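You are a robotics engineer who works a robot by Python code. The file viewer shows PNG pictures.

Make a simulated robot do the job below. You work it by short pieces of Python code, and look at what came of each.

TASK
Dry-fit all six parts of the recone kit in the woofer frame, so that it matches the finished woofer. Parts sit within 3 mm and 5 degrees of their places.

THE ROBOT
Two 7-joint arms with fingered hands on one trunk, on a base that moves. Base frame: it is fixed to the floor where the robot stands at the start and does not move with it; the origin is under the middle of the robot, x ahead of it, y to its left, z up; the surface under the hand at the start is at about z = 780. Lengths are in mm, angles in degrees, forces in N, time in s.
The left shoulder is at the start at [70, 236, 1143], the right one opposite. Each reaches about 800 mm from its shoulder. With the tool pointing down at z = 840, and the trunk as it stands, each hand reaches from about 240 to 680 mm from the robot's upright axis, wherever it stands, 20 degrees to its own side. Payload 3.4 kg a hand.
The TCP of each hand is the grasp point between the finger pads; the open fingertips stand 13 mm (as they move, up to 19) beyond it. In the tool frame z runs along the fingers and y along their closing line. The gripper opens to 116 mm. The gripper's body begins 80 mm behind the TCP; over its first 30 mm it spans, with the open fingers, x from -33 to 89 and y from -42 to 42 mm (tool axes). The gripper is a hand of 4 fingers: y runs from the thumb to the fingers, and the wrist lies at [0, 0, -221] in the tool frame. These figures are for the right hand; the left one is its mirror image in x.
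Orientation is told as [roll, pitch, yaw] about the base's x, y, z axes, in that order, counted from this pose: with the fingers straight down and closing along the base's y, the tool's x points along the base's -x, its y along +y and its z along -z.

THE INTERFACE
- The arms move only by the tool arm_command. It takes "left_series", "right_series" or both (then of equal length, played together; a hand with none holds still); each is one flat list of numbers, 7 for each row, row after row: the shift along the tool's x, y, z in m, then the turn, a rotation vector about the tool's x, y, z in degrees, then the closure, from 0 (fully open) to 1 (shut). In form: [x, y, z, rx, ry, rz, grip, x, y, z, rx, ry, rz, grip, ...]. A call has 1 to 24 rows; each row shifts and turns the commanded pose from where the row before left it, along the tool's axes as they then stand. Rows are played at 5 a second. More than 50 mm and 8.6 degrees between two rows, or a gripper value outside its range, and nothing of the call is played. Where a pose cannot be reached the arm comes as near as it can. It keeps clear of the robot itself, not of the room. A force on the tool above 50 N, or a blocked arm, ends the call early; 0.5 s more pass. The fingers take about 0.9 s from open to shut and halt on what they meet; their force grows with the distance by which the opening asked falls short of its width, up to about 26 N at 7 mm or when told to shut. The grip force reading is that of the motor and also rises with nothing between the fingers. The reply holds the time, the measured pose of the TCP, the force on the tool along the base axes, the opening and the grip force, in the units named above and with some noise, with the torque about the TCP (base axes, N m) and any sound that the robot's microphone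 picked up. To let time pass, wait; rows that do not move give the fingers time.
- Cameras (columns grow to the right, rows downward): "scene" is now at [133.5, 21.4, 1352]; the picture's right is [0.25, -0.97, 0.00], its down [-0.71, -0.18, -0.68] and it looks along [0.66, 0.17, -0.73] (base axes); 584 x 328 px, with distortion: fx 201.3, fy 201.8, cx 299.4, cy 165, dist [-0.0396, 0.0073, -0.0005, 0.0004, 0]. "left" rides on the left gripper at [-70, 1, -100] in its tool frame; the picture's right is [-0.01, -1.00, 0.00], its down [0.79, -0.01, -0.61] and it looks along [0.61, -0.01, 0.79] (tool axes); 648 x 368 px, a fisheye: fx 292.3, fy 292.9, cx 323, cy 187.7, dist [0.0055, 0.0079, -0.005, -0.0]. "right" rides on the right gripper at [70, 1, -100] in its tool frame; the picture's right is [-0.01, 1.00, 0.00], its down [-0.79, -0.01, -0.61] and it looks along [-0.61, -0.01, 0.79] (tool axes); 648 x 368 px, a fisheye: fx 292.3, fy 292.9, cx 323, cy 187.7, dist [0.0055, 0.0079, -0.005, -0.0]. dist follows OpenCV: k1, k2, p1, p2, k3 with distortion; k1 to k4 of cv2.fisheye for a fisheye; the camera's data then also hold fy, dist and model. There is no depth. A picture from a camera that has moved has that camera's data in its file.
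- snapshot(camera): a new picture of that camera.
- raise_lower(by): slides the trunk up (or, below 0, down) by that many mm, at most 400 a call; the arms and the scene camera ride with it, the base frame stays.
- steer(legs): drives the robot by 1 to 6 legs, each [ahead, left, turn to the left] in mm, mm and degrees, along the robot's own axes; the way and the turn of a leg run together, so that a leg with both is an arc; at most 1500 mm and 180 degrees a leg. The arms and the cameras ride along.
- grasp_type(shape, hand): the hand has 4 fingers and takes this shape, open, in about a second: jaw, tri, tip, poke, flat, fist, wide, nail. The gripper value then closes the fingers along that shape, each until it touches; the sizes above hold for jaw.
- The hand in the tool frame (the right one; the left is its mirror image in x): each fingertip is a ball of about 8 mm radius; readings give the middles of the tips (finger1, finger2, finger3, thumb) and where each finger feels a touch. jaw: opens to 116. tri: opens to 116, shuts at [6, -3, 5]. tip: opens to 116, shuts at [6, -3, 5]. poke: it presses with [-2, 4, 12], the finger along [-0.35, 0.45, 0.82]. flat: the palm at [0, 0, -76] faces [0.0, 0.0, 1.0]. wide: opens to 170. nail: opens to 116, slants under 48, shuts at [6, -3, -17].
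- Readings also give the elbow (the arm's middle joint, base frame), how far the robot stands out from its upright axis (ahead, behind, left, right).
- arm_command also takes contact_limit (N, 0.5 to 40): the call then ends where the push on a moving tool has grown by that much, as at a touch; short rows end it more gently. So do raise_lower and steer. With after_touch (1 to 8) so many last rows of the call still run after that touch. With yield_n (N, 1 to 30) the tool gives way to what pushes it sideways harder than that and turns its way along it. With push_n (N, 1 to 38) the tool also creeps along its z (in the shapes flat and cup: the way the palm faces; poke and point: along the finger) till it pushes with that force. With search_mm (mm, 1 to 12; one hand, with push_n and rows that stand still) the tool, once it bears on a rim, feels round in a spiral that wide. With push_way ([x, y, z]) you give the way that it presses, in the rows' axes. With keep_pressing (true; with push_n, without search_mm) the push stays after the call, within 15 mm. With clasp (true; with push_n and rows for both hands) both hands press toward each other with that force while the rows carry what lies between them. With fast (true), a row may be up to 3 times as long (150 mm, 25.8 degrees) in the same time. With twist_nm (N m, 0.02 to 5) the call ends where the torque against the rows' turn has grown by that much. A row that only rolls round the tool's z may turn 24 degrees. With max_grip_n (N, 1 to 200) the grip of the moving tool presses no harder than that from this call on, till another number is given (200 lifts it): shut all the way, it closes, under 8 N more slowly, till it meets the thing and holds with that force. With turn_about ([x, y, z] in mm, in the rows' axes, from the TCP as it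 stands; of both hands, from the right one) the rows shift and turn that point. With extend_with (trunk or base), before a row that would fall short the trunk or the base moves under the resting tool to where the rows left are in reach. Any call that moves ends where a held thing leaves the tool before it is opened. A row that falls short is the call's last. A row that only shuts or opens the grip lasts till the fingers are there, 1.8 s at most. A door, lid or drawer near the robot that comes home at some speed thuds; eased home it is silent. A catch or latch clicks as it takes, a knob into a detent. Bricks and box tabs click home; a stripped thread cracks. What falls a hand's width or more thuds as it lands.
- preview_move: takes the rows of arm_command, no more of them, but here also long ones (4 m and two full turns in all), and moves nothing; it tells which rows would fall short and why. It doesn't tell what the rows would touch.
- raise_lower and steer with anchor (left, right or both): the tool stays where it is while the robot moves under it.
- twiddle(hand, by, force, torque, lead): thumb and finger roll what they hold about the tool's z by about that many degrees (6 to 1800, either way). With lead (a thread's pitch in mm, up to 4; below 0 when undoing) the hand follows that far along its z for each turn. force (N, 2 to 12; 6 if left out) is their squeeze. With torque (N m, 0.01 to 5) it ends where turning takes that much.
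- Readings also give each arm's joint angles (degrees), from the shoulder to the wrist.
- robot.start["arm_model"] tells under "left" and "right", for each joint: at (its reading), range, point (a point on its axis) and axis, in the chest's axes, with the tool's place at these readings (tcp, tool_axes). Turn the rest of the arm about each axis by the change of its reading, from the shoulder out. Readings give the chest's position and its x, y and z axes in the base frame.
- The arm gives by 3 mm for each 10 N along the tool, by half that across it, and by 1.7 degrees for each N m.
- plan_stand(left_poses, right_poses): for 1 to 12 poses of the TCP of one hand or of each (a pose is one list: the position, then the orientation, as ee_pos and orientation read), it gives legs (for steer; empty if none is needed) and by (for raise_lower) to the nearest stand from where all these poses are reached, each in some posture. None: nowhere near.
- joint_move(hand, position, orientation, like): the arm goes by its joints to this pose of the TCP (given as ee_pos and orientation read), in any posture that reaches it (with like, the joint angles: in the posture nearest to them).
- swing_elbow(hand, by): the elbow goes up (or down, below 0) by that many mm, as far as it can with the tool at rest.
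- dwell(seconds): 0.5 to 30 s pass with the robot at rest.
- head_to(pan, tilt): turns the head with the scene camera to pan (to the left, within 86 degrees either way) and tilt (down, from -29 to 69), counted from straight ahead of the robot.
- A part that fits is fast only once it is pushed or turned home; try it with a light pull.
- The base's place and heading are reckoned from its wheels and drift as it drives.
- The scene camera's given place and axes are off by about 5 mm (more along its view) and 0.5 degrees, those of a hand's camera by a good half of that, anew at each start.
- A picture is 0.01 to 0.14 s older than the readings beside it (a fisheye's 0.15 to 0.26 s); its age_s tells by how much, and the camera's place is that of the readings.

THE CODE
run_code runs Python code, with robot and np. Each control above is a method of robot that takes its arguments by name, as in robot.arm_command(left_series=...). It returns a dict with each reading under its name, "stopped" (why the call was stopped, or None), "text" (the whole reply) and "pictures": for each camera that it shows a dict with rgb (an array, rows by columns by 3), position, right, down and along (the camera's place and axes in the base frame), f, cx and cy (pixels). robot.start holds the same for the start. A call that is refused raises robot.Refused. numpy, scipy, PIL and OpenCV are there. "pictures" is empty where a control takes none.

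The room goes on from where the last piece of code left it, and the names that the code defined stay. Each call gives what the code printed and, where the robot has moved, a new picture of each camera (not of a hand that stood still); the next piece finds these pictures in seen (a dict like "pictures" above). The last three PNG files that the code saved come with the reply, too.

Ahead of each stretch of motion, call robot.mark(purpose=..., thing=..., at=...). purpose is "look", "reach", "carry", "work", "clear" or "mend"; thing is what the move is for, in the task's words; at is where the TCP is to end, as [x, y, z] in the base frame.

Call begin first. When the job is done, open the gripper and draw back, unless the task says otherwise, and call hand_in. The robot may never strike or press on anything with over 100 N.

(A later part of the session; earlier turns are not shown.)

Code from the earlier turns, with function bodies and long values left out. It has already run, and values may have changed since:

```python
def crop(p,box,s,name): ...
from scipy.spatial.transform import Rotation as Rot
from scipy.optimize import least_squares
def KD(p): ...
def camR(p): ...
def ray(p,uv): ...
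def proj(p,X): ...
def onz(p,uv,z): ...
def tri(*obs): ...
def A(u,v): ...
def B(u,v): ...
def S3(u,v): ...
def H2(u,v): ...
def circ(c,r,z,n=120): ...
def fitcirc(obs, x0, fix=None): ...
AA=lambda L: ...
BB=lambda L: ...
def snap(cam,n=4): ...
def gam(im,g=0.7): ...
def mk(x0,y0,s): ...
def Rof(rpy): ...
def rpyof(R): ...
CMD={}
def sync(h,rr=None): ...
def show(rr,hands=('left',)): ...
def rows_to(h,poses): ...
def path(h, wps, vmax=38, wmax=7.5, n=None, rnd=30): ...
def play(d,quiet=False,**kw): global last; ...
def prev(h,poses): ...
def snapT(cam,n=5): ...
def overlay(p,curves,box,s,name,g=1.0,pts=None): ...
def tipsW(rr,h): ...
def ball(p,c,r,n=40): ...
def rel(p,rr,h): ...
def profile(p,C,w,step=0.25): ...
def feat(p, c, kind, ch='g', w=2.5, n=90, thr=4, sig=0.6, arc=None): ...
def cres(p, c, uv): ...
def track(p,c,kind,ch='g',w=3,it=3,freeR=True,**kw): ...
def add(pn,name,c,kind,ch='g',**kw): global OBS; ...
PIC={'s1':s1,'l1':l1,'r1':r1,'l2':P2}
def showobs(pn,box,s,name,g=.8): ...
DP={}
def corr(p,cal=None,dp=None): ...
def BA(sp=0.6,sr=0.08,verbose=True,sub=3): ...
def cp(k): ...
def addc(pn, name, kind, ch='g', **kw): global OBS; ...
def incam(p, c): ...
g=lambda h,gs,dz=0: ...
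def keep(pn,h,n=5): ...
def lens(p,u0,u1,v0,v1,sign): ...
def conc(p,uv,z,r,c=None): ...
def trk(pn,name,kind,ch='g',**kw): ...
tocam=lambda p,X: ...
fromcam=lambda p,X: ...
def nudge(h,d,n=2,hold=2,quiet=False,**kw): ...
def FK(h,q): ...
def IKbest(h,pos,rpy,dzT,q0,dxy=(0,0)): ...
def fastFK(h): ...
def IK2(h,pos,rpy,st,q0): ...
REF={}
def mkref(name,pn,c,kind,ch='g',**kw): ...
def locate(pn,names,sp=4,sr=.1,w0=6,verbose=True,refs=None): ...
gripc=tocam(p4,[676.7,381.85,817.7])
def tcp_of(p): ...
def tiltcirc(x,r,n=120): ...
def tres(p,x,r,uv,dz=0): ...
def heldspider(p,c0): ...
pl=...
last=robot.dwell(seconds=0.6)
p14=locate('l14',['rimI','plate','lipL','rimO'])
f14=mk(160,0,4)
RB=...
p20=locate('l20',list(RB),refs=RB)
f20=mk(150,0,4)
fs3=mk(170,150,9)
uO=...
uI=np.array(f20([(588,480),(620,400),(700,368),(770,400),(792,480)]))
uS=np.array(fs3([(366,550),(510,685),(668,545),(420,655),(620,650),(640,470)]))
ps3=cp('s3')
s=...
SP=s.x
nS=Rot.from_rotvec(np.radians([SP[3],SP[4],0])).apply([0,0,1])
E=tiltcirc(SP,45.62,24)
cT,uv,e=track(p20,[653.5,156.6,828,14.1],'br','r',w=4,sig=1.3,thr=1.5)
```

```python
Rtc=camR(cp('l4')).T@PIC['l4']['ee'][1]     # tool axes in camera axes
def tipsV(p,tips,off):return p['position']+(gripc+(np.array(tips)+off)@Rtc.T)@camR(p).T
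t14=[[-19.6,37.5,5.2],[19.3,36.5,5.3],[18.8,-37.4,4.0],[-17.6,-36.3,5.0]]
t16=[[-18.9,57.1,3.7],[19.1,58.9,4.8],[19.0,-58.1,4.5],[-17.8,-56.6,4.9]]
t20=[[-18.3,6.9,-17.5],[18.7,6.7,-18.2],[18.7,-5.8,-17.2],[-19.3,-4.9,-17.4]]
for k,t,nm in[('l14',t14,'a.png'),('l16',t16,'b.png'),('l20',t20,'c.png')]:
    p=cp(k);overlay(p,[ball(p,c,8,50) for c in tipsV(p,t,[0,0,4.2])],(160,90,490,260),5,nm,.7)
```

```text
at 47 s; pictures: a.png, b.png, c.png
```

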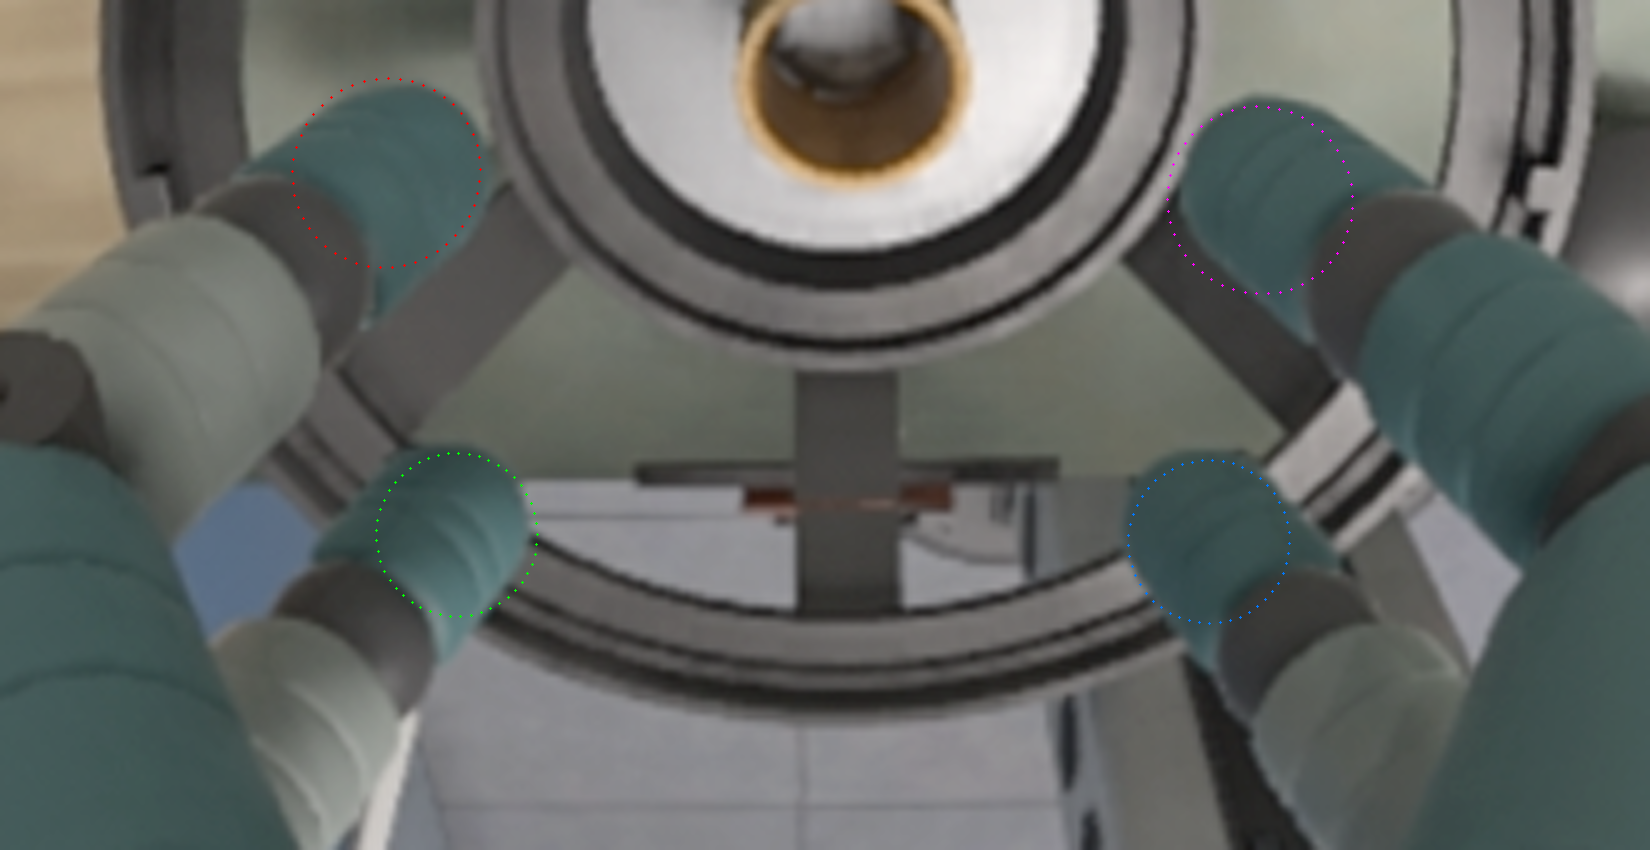

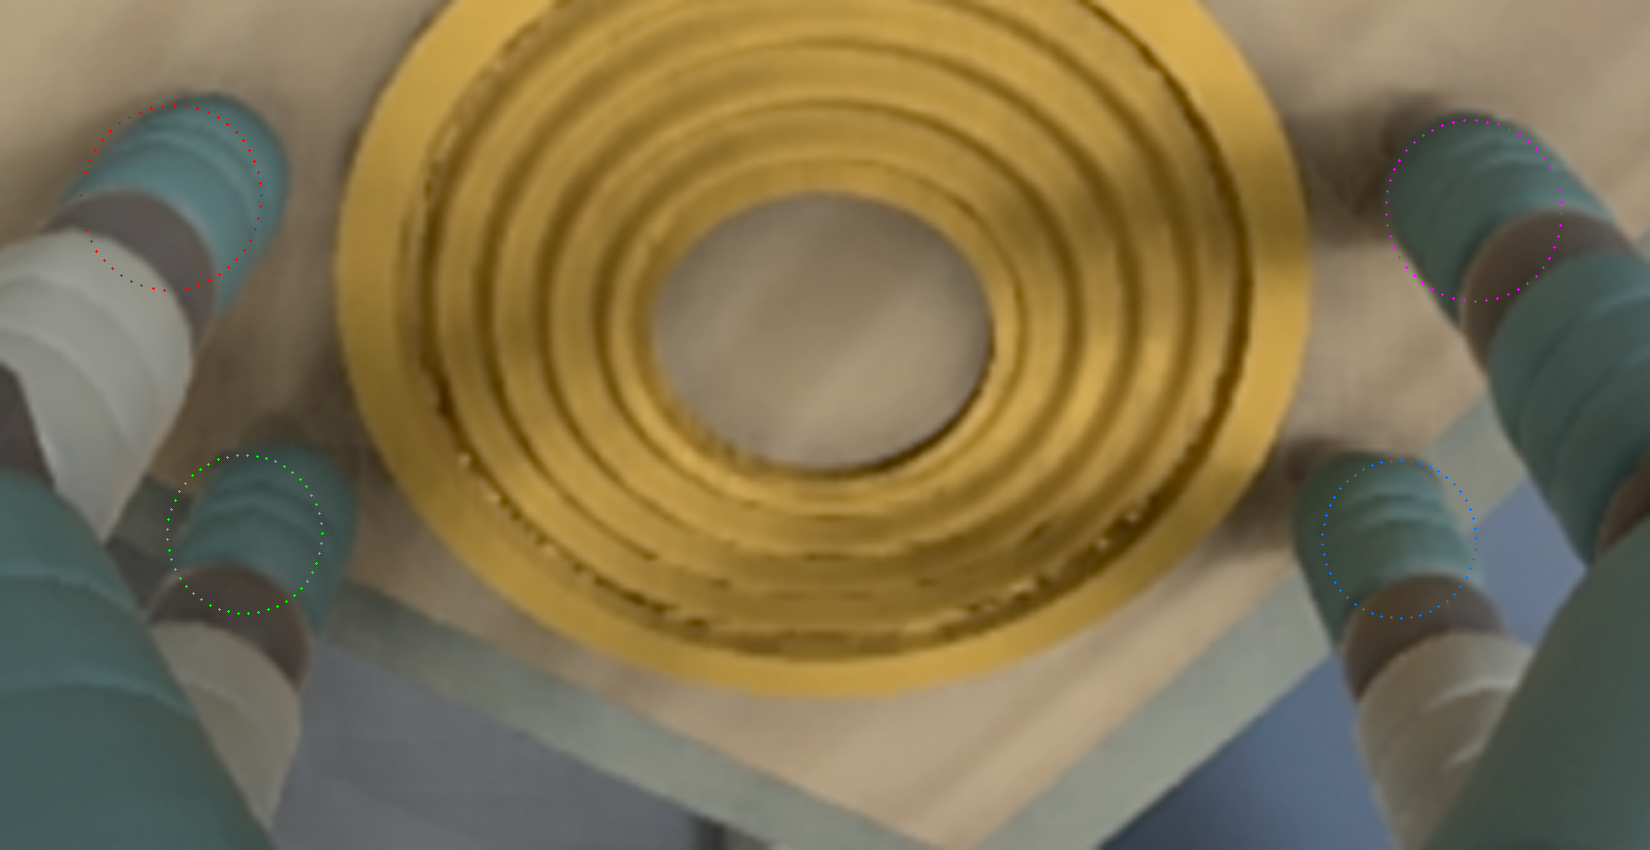

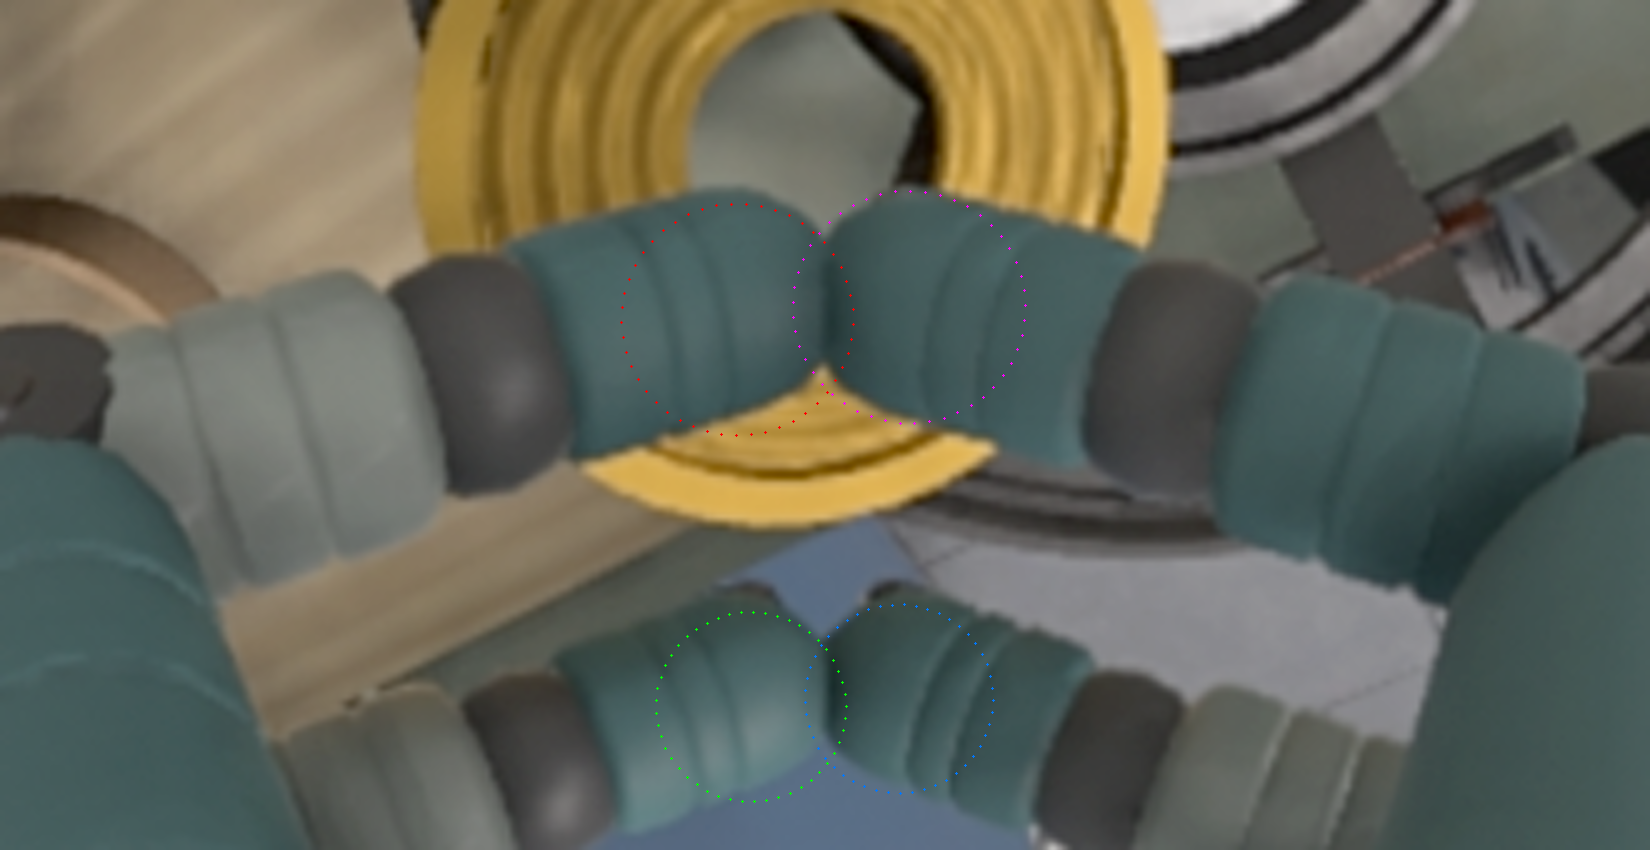

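```python
from scipy.spatial import cKDTree
FC=np.array([653.5,156.7])
def ringpts(c,prof,step=1.5):
    o=[]
    for (r0,z0),(r1,z1) in zip(prof[:-1],prof[1:]):
        m=max(2,int(np.hypot(r1-r0,z1-z0)/step)+1)
        for t in np.linspace(0,1,m):
            r_=r0+(r1-r0)*t;o.append(circ(c,r_,z0+(z1-z0)*t,max(8,int(6.3*r_/step))))
    return np.vstack(o)
def strutpts():
    o=[]
    for k in range(6):
        a=np.radians(-4.5+60*k);e=np.array([np.cos(a),np.sin(a)]);l=np.array([-e[1],e[0]])
        for t in np.linspace(0,1,25):
            for w in np.linspace(-7.5,7.5,11):o.append([*(FC+e*(49+25*t)+l*w),816+30*t])
    return np.array(o)
OBST={'rim':ringpts(FC,[(73,843),(73,847),(81,847),(81,850),(84.5,850),(84.5,856),(87.4,856),(87.4,843)]),'landing':ringpts(FC,[(38,804),(38,815),(46.3,815),(46.3,817),(50,817),(50,804)]),'strut':strutpts(),'coil':ringpts(FC,[(13.1,804),(13.1,828.5),(15.1,828.5),(15.1,804)])}
TREES={k:cKDTree(v) for k,v in OBST.items()}
def fingers(P,R,hy):
    o=[]
    for sx,sy in[(-1,1),(1,1),(1,-1),(-1,-1)]:
        s=np.arange(0,46,3.);sl=np.radians(np.interp(hy,[8,40,66],[35,28,8]))
        o.append((P+np.c_[np.full(len(s),19.1*sx),sy*(hy+s*np.sin(sl)),9.5-s*np.cos(sl)]@R.T,np.minimum(8+s*.12,10.5)))
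    return o
def clear(P,R,hy,extra=None):
    T=dict(TREES);T.update(extra or {});out=[]
    for X,rad in fingers(P,R,hy):
        d={k:(t.query(X)[0]-rad).min() for k,t in T.items()};k=min(d,key=d.get);out.append(f'{k} {d[k]:.1f}')
    return out
def pinchpose(C,n,az,beta):
    u=np.array([np.cos(np.radians(az)),np.sin(np.radians(az)),0]);u=u-n*(u@n)/n[2]*0;u[2]=-(u[:2]@n[:2])/n[2];u/=np.linalg.norm(u);v=np.cross(u,n);b=np.radians(beta)
    up=n*np.cos(b)-v*np.sin(b);R=np.c_[np.cross(u,-up),u,-up]
    return C-R@[19.1,0,9.5],R
Rs=Rot.from_rotvec(np.radians([SP[3],SP[4],0])).as_matrix()
disc=ringpts([0,0],[(15.7,1),(38,1.5),(39,0),(45.6,0),(45.6,-2)])@Rs.T+SP[:3]
Cm=SP[:3]-nS*2.0
for az in[46,50,54]:
  for beta in[24,28]:
    P,R=pinchpose(Cm,nS,az,beta)
    print(az,beta,rpyof(R).round(1),'open',clear(P,R,58),'shut',clear(P,R,52),'disc',[x for x in clear(P,R,46,{'disc':cKDTree(disc)})][::3])
for az in[20,26,32,86]:
    P,R=pinchpose(np.array([*FC,823.]),np.array([0,0,1.]),az,26)
    print('place',az,rpyof(R).round(1),clear(P,R,50),clear(P,R,56))
print(tcp_of(p20)-PIC['l20']['ee'][0])
```

```text
46 24 [ 16.6  -6.5 -45.9] open ['rim 7.0', 'rim 10.3', 'landing 7.7', 'coil -0.3'] shut ['rim 3.4', 'rim 4.8', 'landing 10.0', 'coil 1.7'] disc ['rim 1.7', 'coil 5.8']
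46 28 [ 16.8 -10.3 -47.1] open ['rim 9.0', 'rim 10.3', 'landing 7.7', 'coil 2.3'] shut ['rim 5.9', 'rim 4.8', 'landing 10.0', 'coil 4.0'] disc ['rim 4.3', 'coil 7.5']
50 24 [ 17.8  -7.6 -42.4] open ['rim 9.6', 'rim 11.7', 'landing 7.7', 'coil -0.7'] shut ['rim 5.5', 'rim 6.2', 'landing 9.7', 'coil 2.1'] disc ['rim 3.2', 'coil 6.4']
50 28 [ 18.  -11.4 -43.7] open ['rim 11.4', 'rim 11.7', 'landing 7.7', 'coil 1.7'] shut ['rim 7.8', 'rim 6.2', 'landing 9.7', 'coil 4.2'] disc ['rim 5.7', 'coil 8.3']
54 24 [ 18.9  -8.7 -39. ] open ['rim 12.1', 'rim 13.0', 'landing 7.4', 'coil -1.0'] shut ['rim 7.7', 'rim 7.4', 'coil 9.4', 'coil 2.2'] disc ['rim 4.7', 'coil 5.1']
54 28 [ 19.1 -12.5 -40.3] open ['rim 13.7', 'rim 13.0', 'landing 7.4', 'coil 1.4'] shut ['rim 9.8', 'rim 7.4', 'coil 9.4', 'coil 4.3'] disc ['rim 7.3', 'coil 7.4']
place 20 [  0. -26. -70.] ['strut -0.4', 'landing -2.0', 'landing -2.0', 'strut -1.7'] ['strut -5.1', 'rim -2.6', 'rim -2.6', 'strut -5.5']
place 26 [  0. -26. -64.] ['strut -1.6', 'landing -2.0', 'landing -2.0', 'strut -1.5'] ['strut -5.6', 'rim -2.6', 'rim -2.6', 'strut -5.5']
place 32 [  0. -26. -58.] ['strut -1.7', 'landing -2.0', 'landing -2.0', 'strut 0.2'] ['strut -5.4', 'rim -2.6', 'rim -2.6', 'strut -4.6']
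place 86 [  0. -26.  -4.] ['strut -1.6', 'landing -2.0', 'landing -2.0', 'strut -1.5'] ['strut -5.6', 'rim -2.6', 'rim -2.6', 'strut -5.5']
[-0.4  -0.66  0.84]
at 47 s; pictures: none, as the robot has not moved
```

```python
robot.mark(purpose="mend",thing="spider",at=[664,200,870])
last=robot.grasp_type(shape='jaw',hand='left');CMD['left']['g']=0.;print(last['left_ee_pos'],last['left_orientation'])
sync('left')
Pg,Rg=pinchpose(Cm,nS,50,28)
eoff=PIC['l20']['ee'][0]-tcp_of(p20)
pre=Pg+nS*20+eoff;print(pre,rpyof(Rg))
pl=path('left',[(pre,rpyof(Rg),0.13)],wmax=6);prev('left',pl)
for q in pl:print(clear(q[0]-eoff,q[1],66-58*q[2],{'disc':cKDTree(disc)}))
```

```text
[652.3, 212.3, 901.6] [0.8, 0.6, -37.4]
[665.47 191.16 878.34] [ 17.99 -11.36 -43.66]
every row is in reach
left fingertips at the last pose, as now bent (base frame): [[717.0, 223.0, 894.0], [690.0, 248.0, 886.0], [617.0, 161.0, 850.0], [641.0, 132.0, 857.0]]
['disc 31.1', 'disc 28.0', 'rim 35.0', 'disc 53.3']
['disc 31.4', 'disc 24.5', 'rim 31.1', 'coil 46.9']
['rim 31.4', 'disc 20.3', 'rim 26.0', 'coil 37.7']
['rim 29.6', 'disc 16.8', 'disc 21.2', 'coil 28.9']
['rim 28.3', 'disc 14.7', 'disc 15.7', 'coil 22.7']
['rim 28.0', 'disc 14.1', 'disc 14.1', 'coil 20.8']
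at 48 s; pictures: scene, left
```

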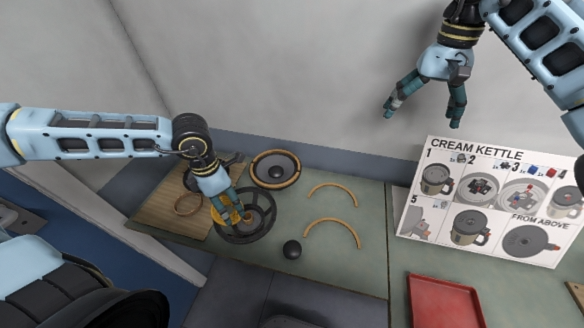

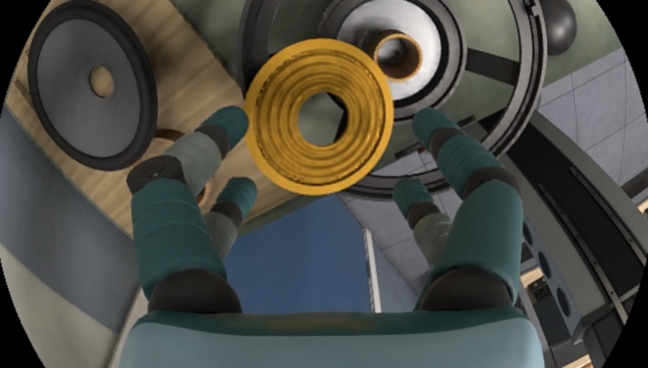

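```python
keep('l21','left',3);DP['l21']=DP['l20'].copy()
play({'left':pl+[pl[-1]]*3})
keep('l22','left');p22=cp('l22')
def tfeat(p,x,r,kind,ch,dz=0,**kw):
    R=Rot.from_rotvec(np.radians([x[3],x[4],0])).as_matrix();q=dict(p);q['position']=R.T@(p['position']-x[:3]);q['right'],q['down'],q['along']=(R.T@camR(p)).T
    return feat(q,np.array([0,0,dz,r]),kind,ch,**kw)
def fitspider(p,x0,w=8,prior=None):
    x=np.array(x0,float)
    for it in range(4):
        ww=[w,4,2,1.5][it]
        uO=tfeat(p,x,45.62,'dn','y',w=ww,thr=8);uI=tfeat(p,x,15.69,'up','y',dz=-.6,w=ww,thr=8)
        s=least_squares(lambda x:np.r_[tres(p,x,45.62,uO),tres(p,x,15.69,uI,-.6)*.7],x,loss='cauchy',f_scale=.4);x=s.x
    print('  spider',x,len(uO),len(uI),np.median(np.abs(s.fun)).round(2));return x
print('l21');SP1=fitspider(cp('l21'),SP)
print('l22');SP2=fitspider(p22,SP)
cT,uv,e=track(p22,[653.3,157,828,14.1],'br','r',w=6,sig=1.3,thr=1.5);print('coil top',cT,e,len(uv))
print('tcp',tcp_of(p22),'wanted',pre-eoff)
overlay(p22,[tiltcirc(SP2,45.62),tiltcirc(SP2,15.69,40)]+[ball(p22,c,8,40) for c in tipsV(p22,last['left_fingertips'],[0,0,4.5])],(130,0,540,280),4,'a.png',.7)
```

```text
t 50.7 stopped: None
   left_ee_pos: [665.7, 190.5, 878.0]
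   left_orientation: [18.1, -11.5, -43.7]
   left_wrist_force: [-0.5, 0.7, 0.4]
   left_mean force: [-0.04, -0.29, -0.21]
   left_wrist_torque: [0.0, -0.03, 0.0]
   left_width: 100.2
   left_grasp_force: 0.0
   left_shape: jaw
   left_fingertips: [[-19.3, 57.7, 4.4], [18.7, 58.1, 5.7], [18.6, -57.8, 4.7], [-18.7, -59.1, 3.9]]
   left_joint angles: [-36.5, 116.0, 18.8, 144.2, -118.4, 62.6, -47.7]
   left_elbow: [478.0, 412.3, 1230.8]
   left joints allow a turn about the tool's z of: [140.0, -220.0]
left measured-commanded [ 0.23 -0.66 -0.34]
l21
  spider [653.94 211.44 850.63  24.98  -0.03] 85 81 0.15
l22
  spider [656.33 212.43 849.41  24.94   0.28] 83 81 0.08
coil top [656.05 158.17 828.    14.14] 0.2531162559272981 80
tcp [665.83 189.83 877.75] wanted [665.07 190.5  879.18]
at 51 s; pictures: scene, left, a.png
```

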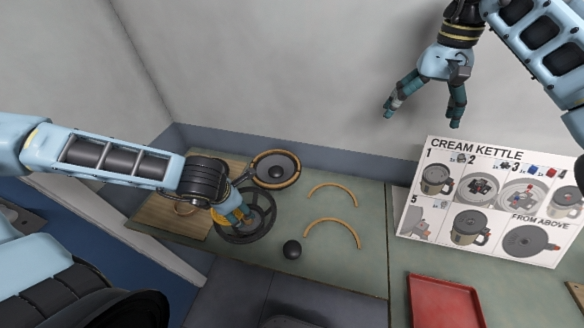

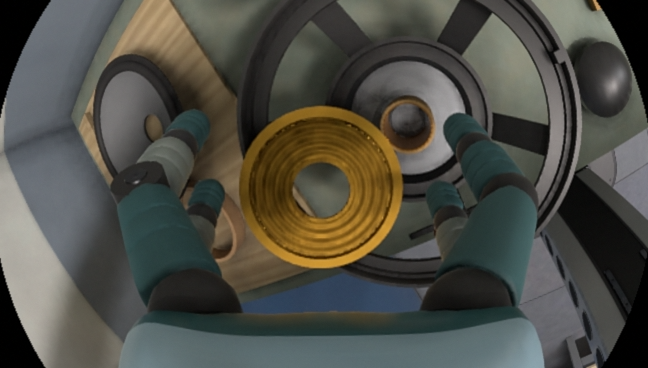

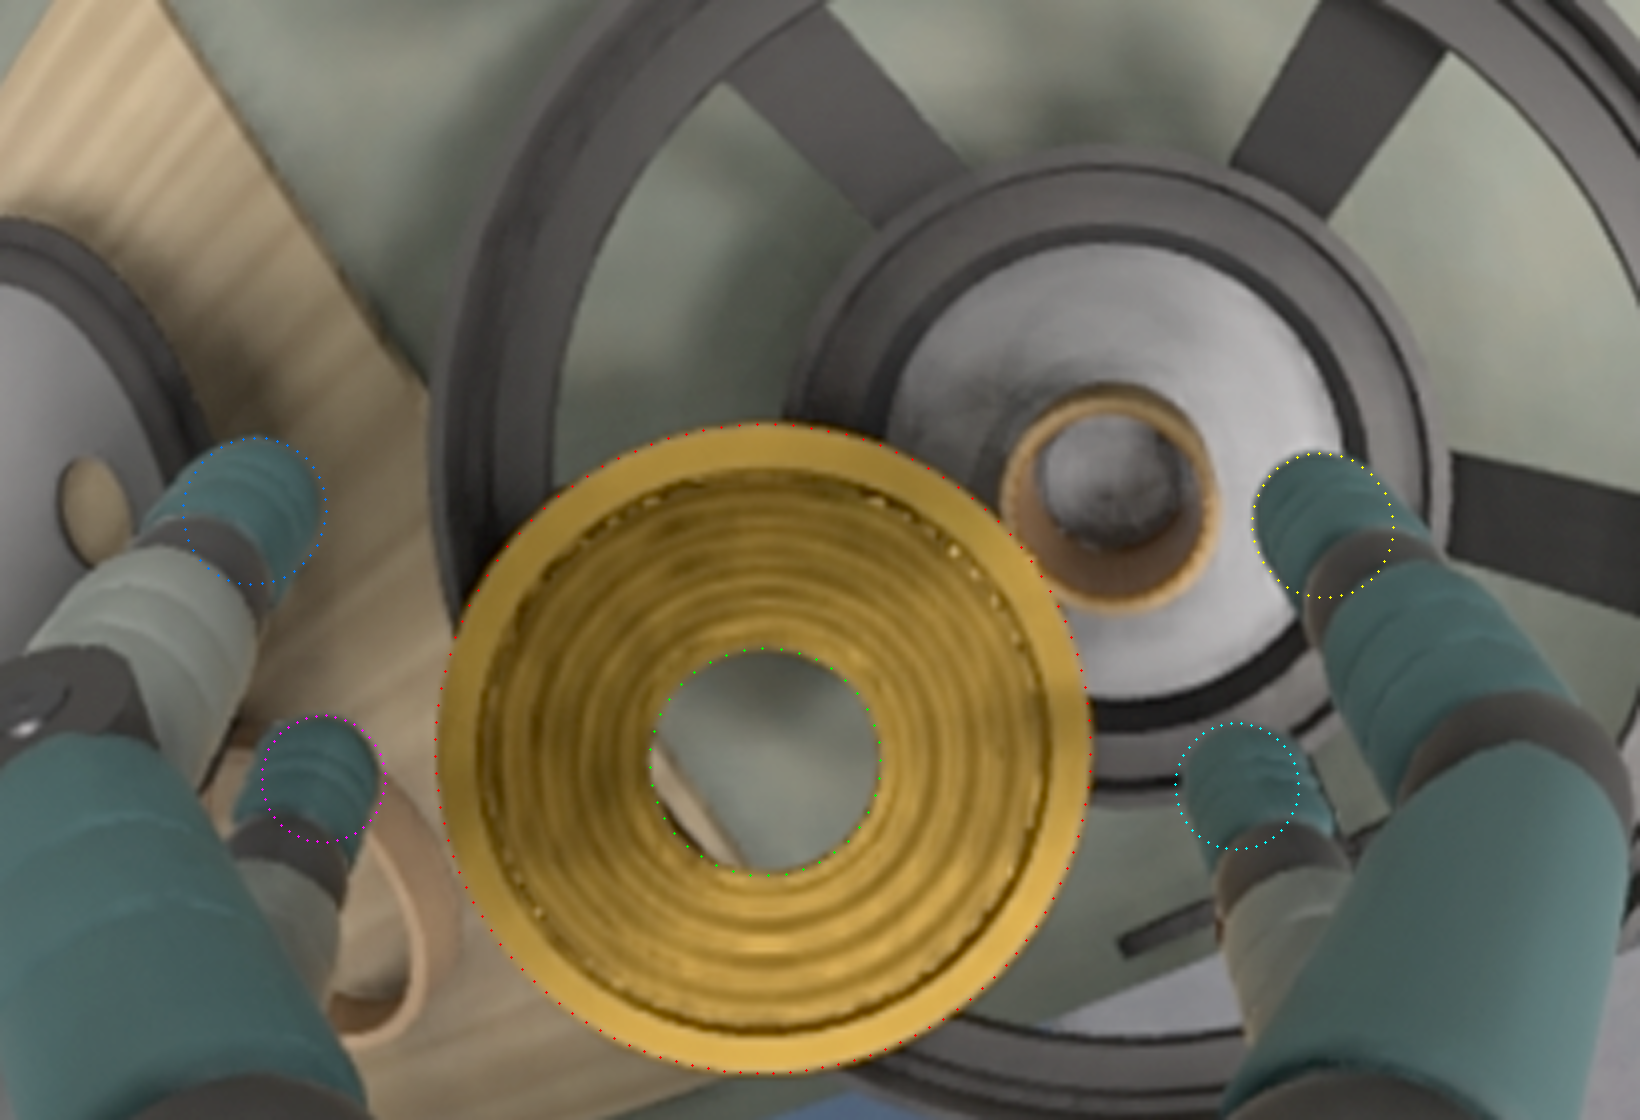

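```python
def normal(x):return Rot.from_rotvec(np.radians([x[3],x[4],0])).apply([0,0,1.])
def pinchpt(p):return tipsV(p,[[18.9,0,5.0]],[0,0,4.5])[0]
n2=normal(SP2);d=(SP2[:3]-n2*2.0)-pinchpt(p22);print('move',d,'along n',d@n2,'side',d-n2*(d@n2))
tgt=CMD['left']['p']+d
pl=path('left',[(CMD['left']['p']+d+n2*12,None,None),(tgt,None,None)],n=5,rnd=3);prev('left',pl)
play({'left':pl+[pl[-1]]*3},contact_limit=2)
keep('l23','left');p23=cp('l23');SP3=fitspider(p23,SP2,w=6)
R23=camR(p23)@Rtc;d=(SP3[:3]-normal(SP3)*2.0)-pinchpt(p23);n3=normal(SP3);u3=R23[:,1]
print('left over: along n',d@n3,'along pinch',d@u3,'across',d@np.cross(u3,n3),'pinch axis out of plane (deg)',np.degrees(u3@n3))
overlay(p23,[tiltcirc(SP3,45.62),tiltcirc(SP3,15.69,40)]+[ball(p23,c,8,40) for c in tipsV(p23,last['left_fingertips'],[0,0,4.5])],(130,20,540,320),4,'a.png',.7)
```

```text
move [  0.58   9.74 -17.58] along n -20.046394461608337 side [0.68 1.29 0.59]
every row is in reach
left fingertips at the last pose, as now bent (base frame): [[716.0, 231.0, 877.0], [689.0, 257.0, 869.0], [618.0, 172.0, 834.0], [644.0, 145.0, 842.0]]
t 52.5 stopped: None
   left_ee_pos: [664.6, 202.0, 859.3]
   left_orientation: [18.1, -11.5, -43.7]
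   left_wrist_force: [-0.2, -0.2, 0.0]
   left_mean force: [0.36, 0.11, 0.09]
   left_wrist_torque: [0.03, -0.01, 0.01]
   left_width: 100.2
   left_grasp_force: 0.0
   left_shape: jaw
   left_fingertips: [[-19.3, 57.7, 4.4], [18.7, 58.1, 5.7], [18.6, -57.8, 4.7], [-18.7, -59.1, 3.9]]
   left_joint angles: [-38.4, 114.6, 15.9, 143.0, -123.0, 60.9, -47.8]
   left_elbow: [476.3, 415.2, 1224.3]
   left joints allow a turn about the tool's z of: [140.0, -230.0]
left measured-commanded [-1.46  1.11 -1.45]
  spider [654.55 210.95 849.2   25.13   0.7 ] 77 78 0.13
left over: along n 1.354162766855817 along pinch -0.8236987543378903 across 0.5752754777010759 pinch axis out of plane (deg) -1.6229897846894168
at 53 s; pictures: scene, left, a.png
```

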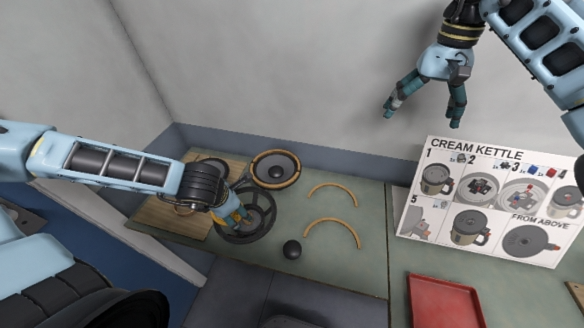

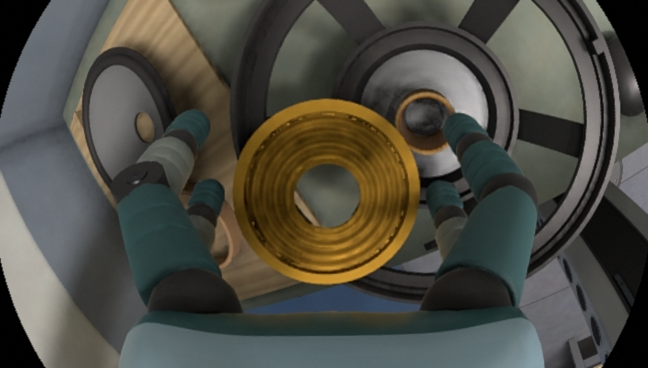

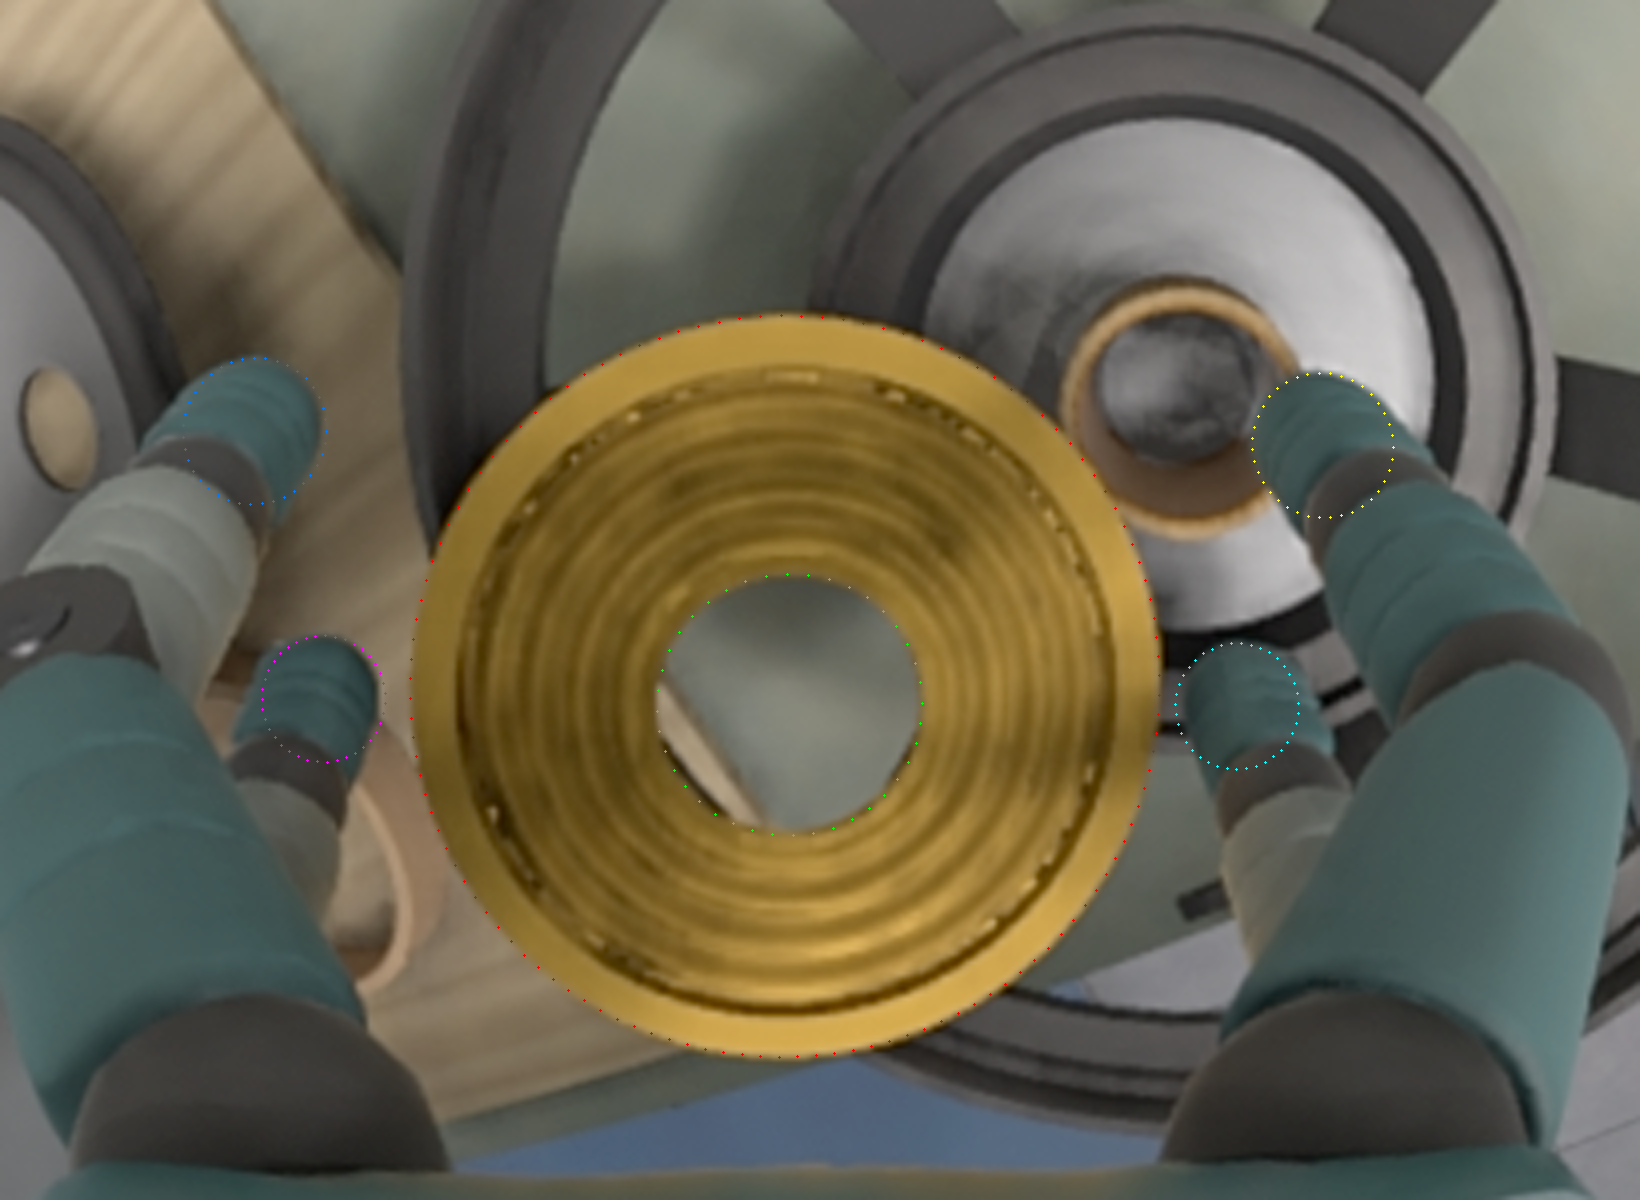

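```python
v3=np.cross(u3,n3)
Rd=Rot.from_rotvec(v3*np.radians(1.4)).as_matrix();print('axis after',np.degrees((Rd@u3)@n3))
pv=CMD['left']['R']@[18.9,0,9.5];P=CMD['left']['p']+pv+n3*0.9-u3*0.7+v3*0.4-Rd@pv;R=Rd@CMD['left']['R']
play({'left':[(P,R,0.13),(P,R,0.17),(P,R,0.22),(P,R,0.275),(P,R,0.275),(P,R,0.275),(P,R,0.275)]},max_grip_n=4)
def heldinfo(k,x0):
    keep(k,'left');p=cp(k);x=fitspider(p,x0,w=6);R_=camR(p)@Rtc;n=normal(x);d=(x[:3]-n*1.0)-pinchpt(p);u=R_[:,1]
    print('mid-plane centre minus pinch: n %.1f u %.1f v %.1f, axis out of plane %.1f'%(d@n,d@u,d@np.cross(u,n),np.degrees(u@n)),'normal in tool',R_.T@n)
    overlay(p,[tiltcirc(x,45.62),tiltcirc(x,15.69,40)],(130,20,540,320),4,'a.png',.7);return p,x
p24,SP4=heldinfo('l24',SP3)
```

```text
axis after -0.2237681265221333
t 59.3 stopped: None
   left_ee_pos: [664.6, 199.2, 860.4]
   left_orientation: [19.1, -11.3, -44.5]
   left_wrist_force: [-0.7, -0.8, 1.3]
   left_mean force: [-1.09, -0.99, 1.36]
   left_wrist_torque: [-0.1, 0.05, -0.02]
   left_width: 89.5
   left_grasp_force: 3.9
   left_shape: jaw
   left_fingertips: [[-18.8, 46.8, 6.3], [18.7, 52.4, 5.9], [19.5, -51.6, 5.1], [-18.5, -50.2, 5.6]]
   left_touch: [-, [18.6, 45.0, 2.4], [18.2, -45.0, 4.6], [-14.5, -55.9, 11.7]]
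   left_joint angles: [-39.5, 115.9, 16.8, 143.6, -124.2, 61.5, -46.2]
   left_elbow: [481.5, 414.9, 1224.1]
   left joints allow a turn about the tool's z of: [140.0, -220.0]
left measured-commanded [-1.09 -0.27 -0.72]
  spider [653.52 210.75 850.21  23.95  -0.04] 75 82 0.15
mid-plane centre minus pinch: n 1.7 u 0.3 v -1.1, axis out of plane 0.1 normal in tool [-0.46  0.   -0.89]
at 59 s; pictures: scene, left, a.png
```

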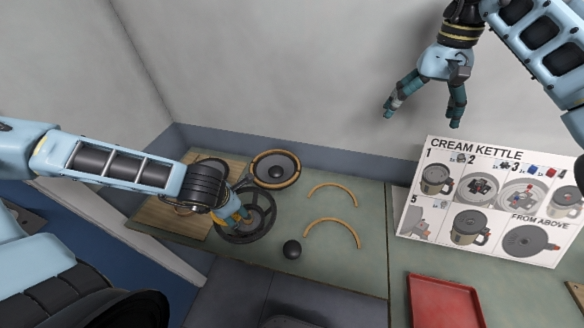

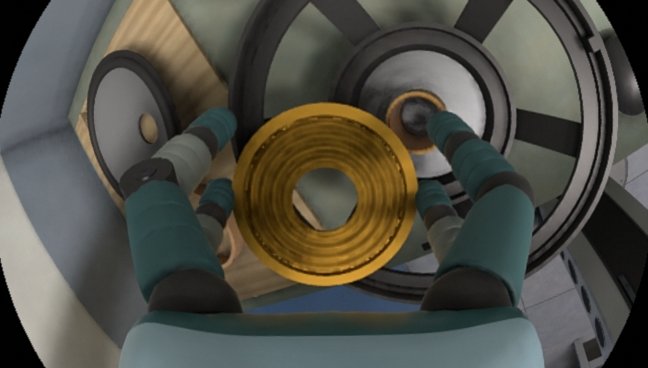

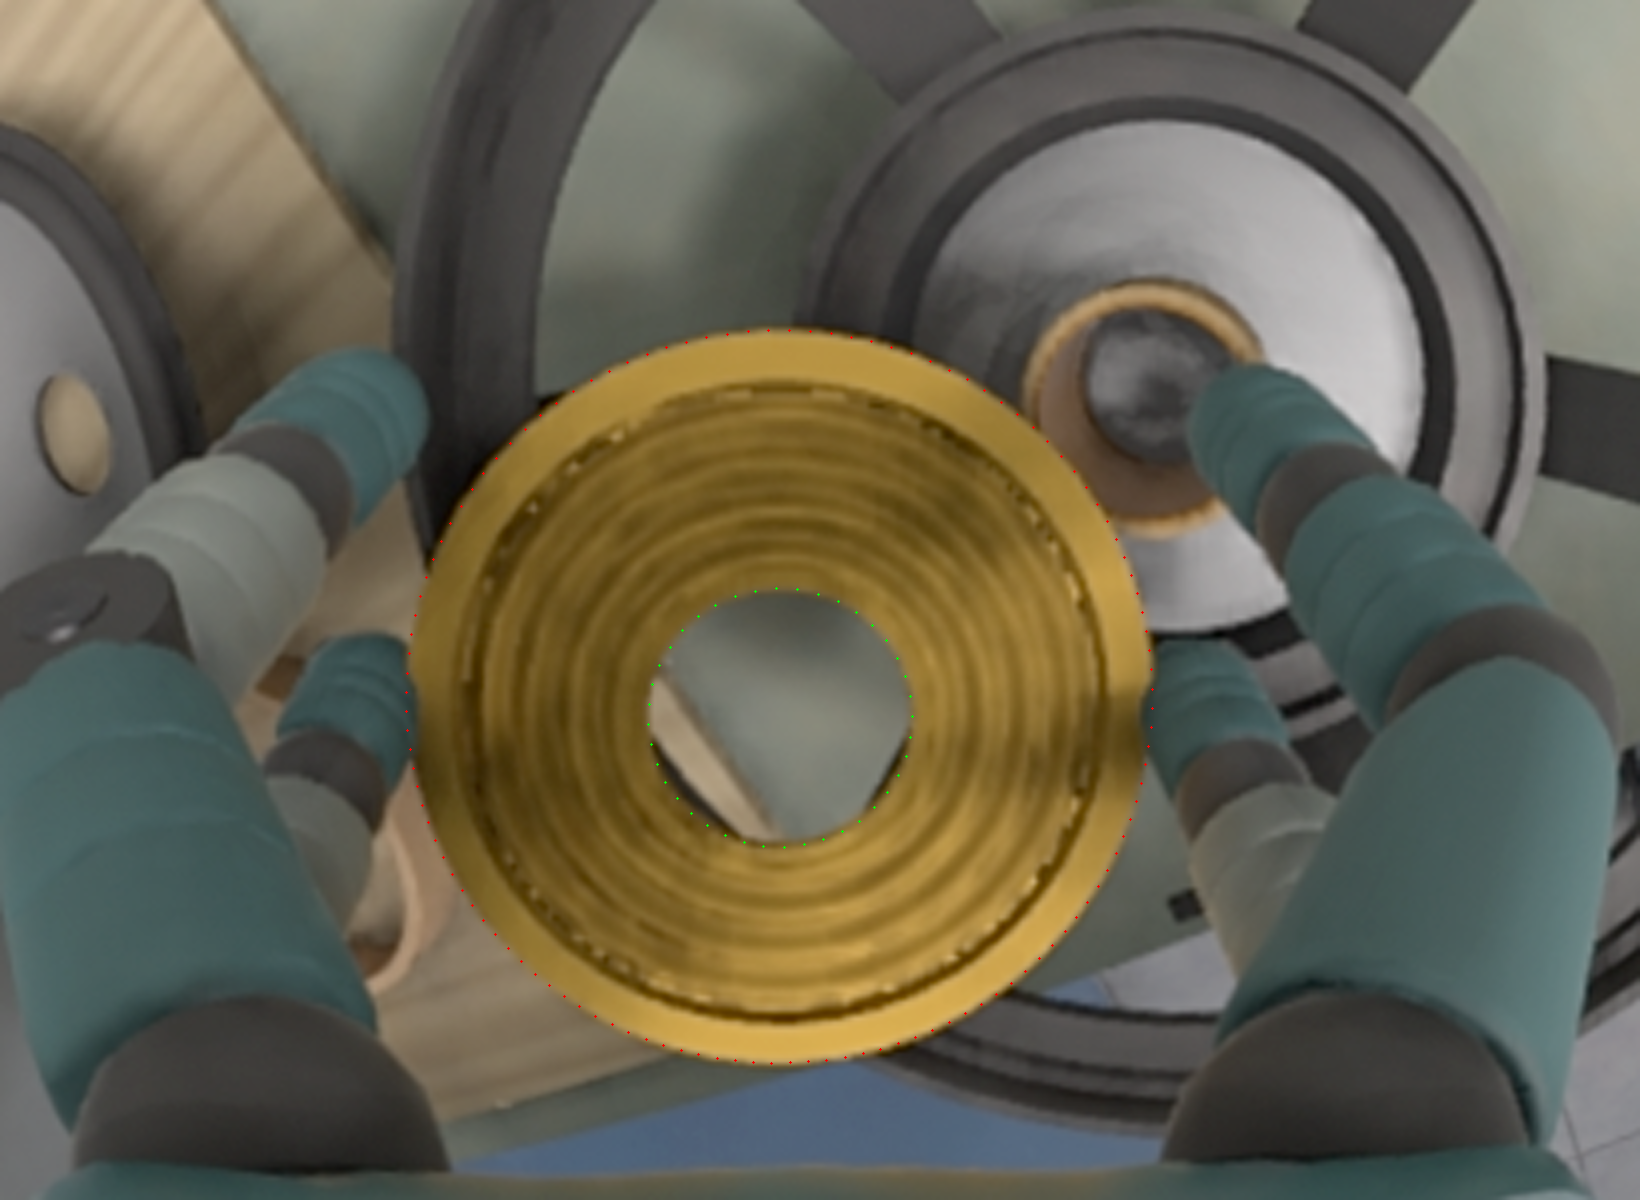

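```python
def clear2(P,R,hp,hi,T=TREES):
    out=[]
    for i,hy in enumerate([hi,hp,hp,hi]):
        X,rad=fingers(P,R,hy)[i];d={k:(t.query(X)[0]-rad).min() for k,t in T.items()};k=min(d,key=d.get);out.append((k,round(float(d[k]),1)))
    return out
for az in[26,36,41,46,50,56,62,66,71,76,86]:
    P,R=pinchpose(np.array([*FC,824.]),np.array([0,0,1.]),az,27.4)
    print(az,clear2(P,R,52,48),clear2(P,R,55.5,55.5))
```

```text
26 [('strut', 1.0), ('landing', -0.7), ('landing', -0.7), ('strut', 1.1)] [('strut', -3.9), ('rim', -2.3), ('rim', -2.3), ('strut', -3.8)]
36 [('strut', 1.1), ('landing', -0.7), ('landing', -0.7), ('rim', 4.5)] [('strut', -2.6), ('rim', -2.2), ('rim', -2.2), ('rim', -1.0)]
41 [('strut', 2.1), ('strut', -2.6), ('strut', -1.1), ('rim', 4.5)] [('rim', -1.0), ('strut', -4.4), ('rim', -2.3), ('rim', -1.0)]
46 [('rim', 4.5), ('strut', -4.4), ('strut', -4.4), ('rim', 4.5)] [('rim', -1.0), ('strut', -6.6), ('strut', -6.2), ('rim', -1.0)]
50 [('rim', 4.5), ('strut', -5.0), ('strut', -5.0), ('rim', 4.5)] [('rim', -1.0), ('strut', -7.2), ('strut', -7.2), ('rim', -1.0)]
56 [('rim', 4.5), ('strut', -5.1), ('strut', -5.1), ('rim', 4.5)] [('rim', -1.0), ('strut', -7.3), ('strut', -7.3), ('rim', -1.0)]
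62 [('rim', 4.5), ('strut', -4.9), ('strut', -4.9), ('rim', 4.5)] [('rim', -1.0), ('strut', -7.4), ('strut', -7.4), ('rim', -1.0)]
66 [('rim', 4.5), ('strut', -3.9), ('strut', -4.1), ('strut', 4.4)] [('rim', -1.0), ('strut', -5.3), ('strut', -6.2), ('rim', -1.0)]
71 [('rim', 4.5), ('landing', -0.7), ('strut', -2.2), ('strut', 1.7)] [('rim', -1.0), ('rim', -2.2), ('strut', -4.0), ('rim', -1.0)]
76 [('rim', 4.5), ('landing', -0.7), ('landing', -0.7), ('strut', 1.0)] [('strut', -1.2), ('rim', -2.2), ('rim', -2.2), ('strut', -3.2)]
86 [('strut', 1.0), ('landing', -0.7), ('landing', -0.7), ('strut', 1.1)] [('strut', -3.9), ('rim', -2.3), ('rim', -2.3), ('strut', -3.8)]
at 59 s; pictures: none, as the robot has not moved
```

```python
def objpath(h,offT,wps,**kw):
    # path of a point that rides with the tool (offT, tool axes)
    save=dict(CMD[h]);CMD[h]=dict(p=save['p']+save['R']@offT,R=save['R'],g=save['g'])
    pl=path(h,wps,**kw);CMD[h]=save
    return [(p-R@offT,R,g_) for p,R,g_ in pl]
R24=camR(p24)@Rtc;offS=R24.T@(SP4[:3]-tcp_of(p24));nT=R24.T@normal(SP4)
c0=CMD['left']['p']+CMD['left']['R']@offS;shift=c0-SP4[:3];print('cmd minus picture frame',shift)
_,Rpl=pinchpose(np.zeros(3),np.array([0,0,1.]),37,np.degrees(np.arcsin(-nT[0])))
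print(rpyof(Rpl),Rpl@nT)
rmid=CMD['left']['R']@Rot.from_rotvec(Rot.from_matrix(CMD['left']['R'].T@Rpl).as_rotvec()*.85).as_matrix()
pl=objpath('left',offS,[(c0+normal(SP4)*14,None,None),(np.array([653.5,162,858])+shift,rpyof(rmid),None),(np.array([653.5,157,841])+shift,rpyof(Rpl),None)],vmax=14,wmax=4,rnd=10)
prev('left',pl)
dl=ringpts([0,0],[(15.7,-2),(45.6,-2)],3)
for P,R,g_ in pl:
    nn=R@nT;Rr=Rot.from_rotvec(np.cross([0,0,1.],nn)/max(1e-9,np.linalg.norm(np.cross([0,0,1.],nn)))*np.arccos(np.clip(nn[2],-1,1))).as_matrix()
    D=dl@Rr.T+P+R@offS-shift
    print((P+R@offS-shift).round(0),min(t.query(D)[0].min() for t in TREES.values()).round(1),clear2(P-shift,R,52,48))
```

```text
cmd minus picture frame [1.63 2.46 1.28]
[  0.   -27.09 -53.  ] [0. 0. 1.]
every row is in reach
left fingertips at the last pose, as now bent (base frame): [[712.0, 161.0, 859.0], [696.0, 191.0, 842.0], [613.0, 130.0, 842.0], [633.0, 103.0, 860.0]]
[654. 210. 853.] 3.7 [('rim', 9.2), ('rim', 6.2), ('landing', 10.5), ('coil', 6.4)]
[654. 206. 860.] 11.2 [('rim', 16.2), ('rim', 10.6), ('coil', 13.7), ('coil', 12.3)]
[654. 199. 862.] 15.3 [('rim', 18.9), ('rim', 10.4), ('coil', 16.0), ('coil', 17.8)]
[654. 193. 862.] 16.6 [('rim', 19.1), ('rim', 7.7), ('coil', 17.7), ('coil', 22.1)]
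[654. 186. 861.] 17.9 [('rim', 19.9), ('rim', 7.5), ('coil', 20.3), ('coil', 27.4)]
[654. 179. 860.] 19.6 [('rim', 20.9), ('rim', 9.9), ('rim', 19.4), ('rim', 29.0)]
[654. 173. 859.] 20.6 [('rim', 21.8), ('rim', 10.0), ('rim', 18.3), ('rim', 24.7)]
[654. 166. 858.] 22.6 [('rim', 21.9), ('rim', 11.1), ('rim', 16.7), ('rim', 21.4)]
[654. 161. 853.] 21.4 [('rim', 16.9), ('rim', 10.7), ('rim', 12.4), ('rim', 16.3)]
[654. 158. 844.] 13.5 [('rim', 10.2), ('rim', 7.4), ('rim', 7.4), ('rim', 10.1)]
[654. 157. 841.] 10.5 [('rim', 8.3), ('rim', 5.9), ('rim', 5.7), ('rim', 8.2)]
at 59 s; pictures: scene
```

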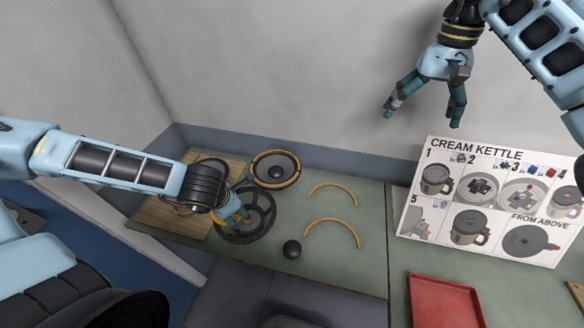

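```python
robot.mark(purpose="carry",thing="spider",at=[float(v) for v in pl[-1][0]])
play({'left':pl+[pl[-1]]*3})
def predheld(p):
    R_=camR(p)@Rtc;n=R_@nT;return np.r_[tcp_of(p)+R_@offS,np.degrees(-n[1]),np.degrees(n[0])]
keep('l25','left');p25,SP5=heldinfo('l25',predheld(cp('l25')))
```

```text
t 62.2 stopped: None
   left_ee_pos: [662.7, 147.9, 853.9]
   left_orientation: [0.1, -27.2, -52.7]
   left_wrist_force: [0.2, 0.6, 0.8]
   left_mean force: [-0.16, -0.3, 0.06]
   left_wrist_torque: [0.01, -0.01, -0.03]
   left_width: 88.1
   left_grasp_force: 4.4
   left_shape: jaw
   left_fingertips: [[-19.1, 46.4, 6.1], [19.6, 51.2, 5.9], [18.6, -50.8, 5.9], [-18.8, -49.3, 4.8]]
   left_touch: [-, [19.3, 44.9, 2.9], [17.1, -44.6, 4.8], -]
   left_joint angles: [-20.4, 98.2, -3.0, 138.3, -105.9, 41.5, -84.0]
   left_elbow: [422.9, 449.4, 1169.0]
   left joints allow a turn about the tool's z of: [170.0, -260.0]
left measured-commanded [-0.4  -0.5  -2.76]
  spider [653.38 159.1  841.29  -0.51  -0.91] 83 90 0.16
mid-plane centre minus pinch: n 1.5 u 0.2 v -1.3, axis out of plane -0.4 normal in tool [-0.44 -0.01 -0.9 ]
at 62 s; pictures: scene, left, a.png
```

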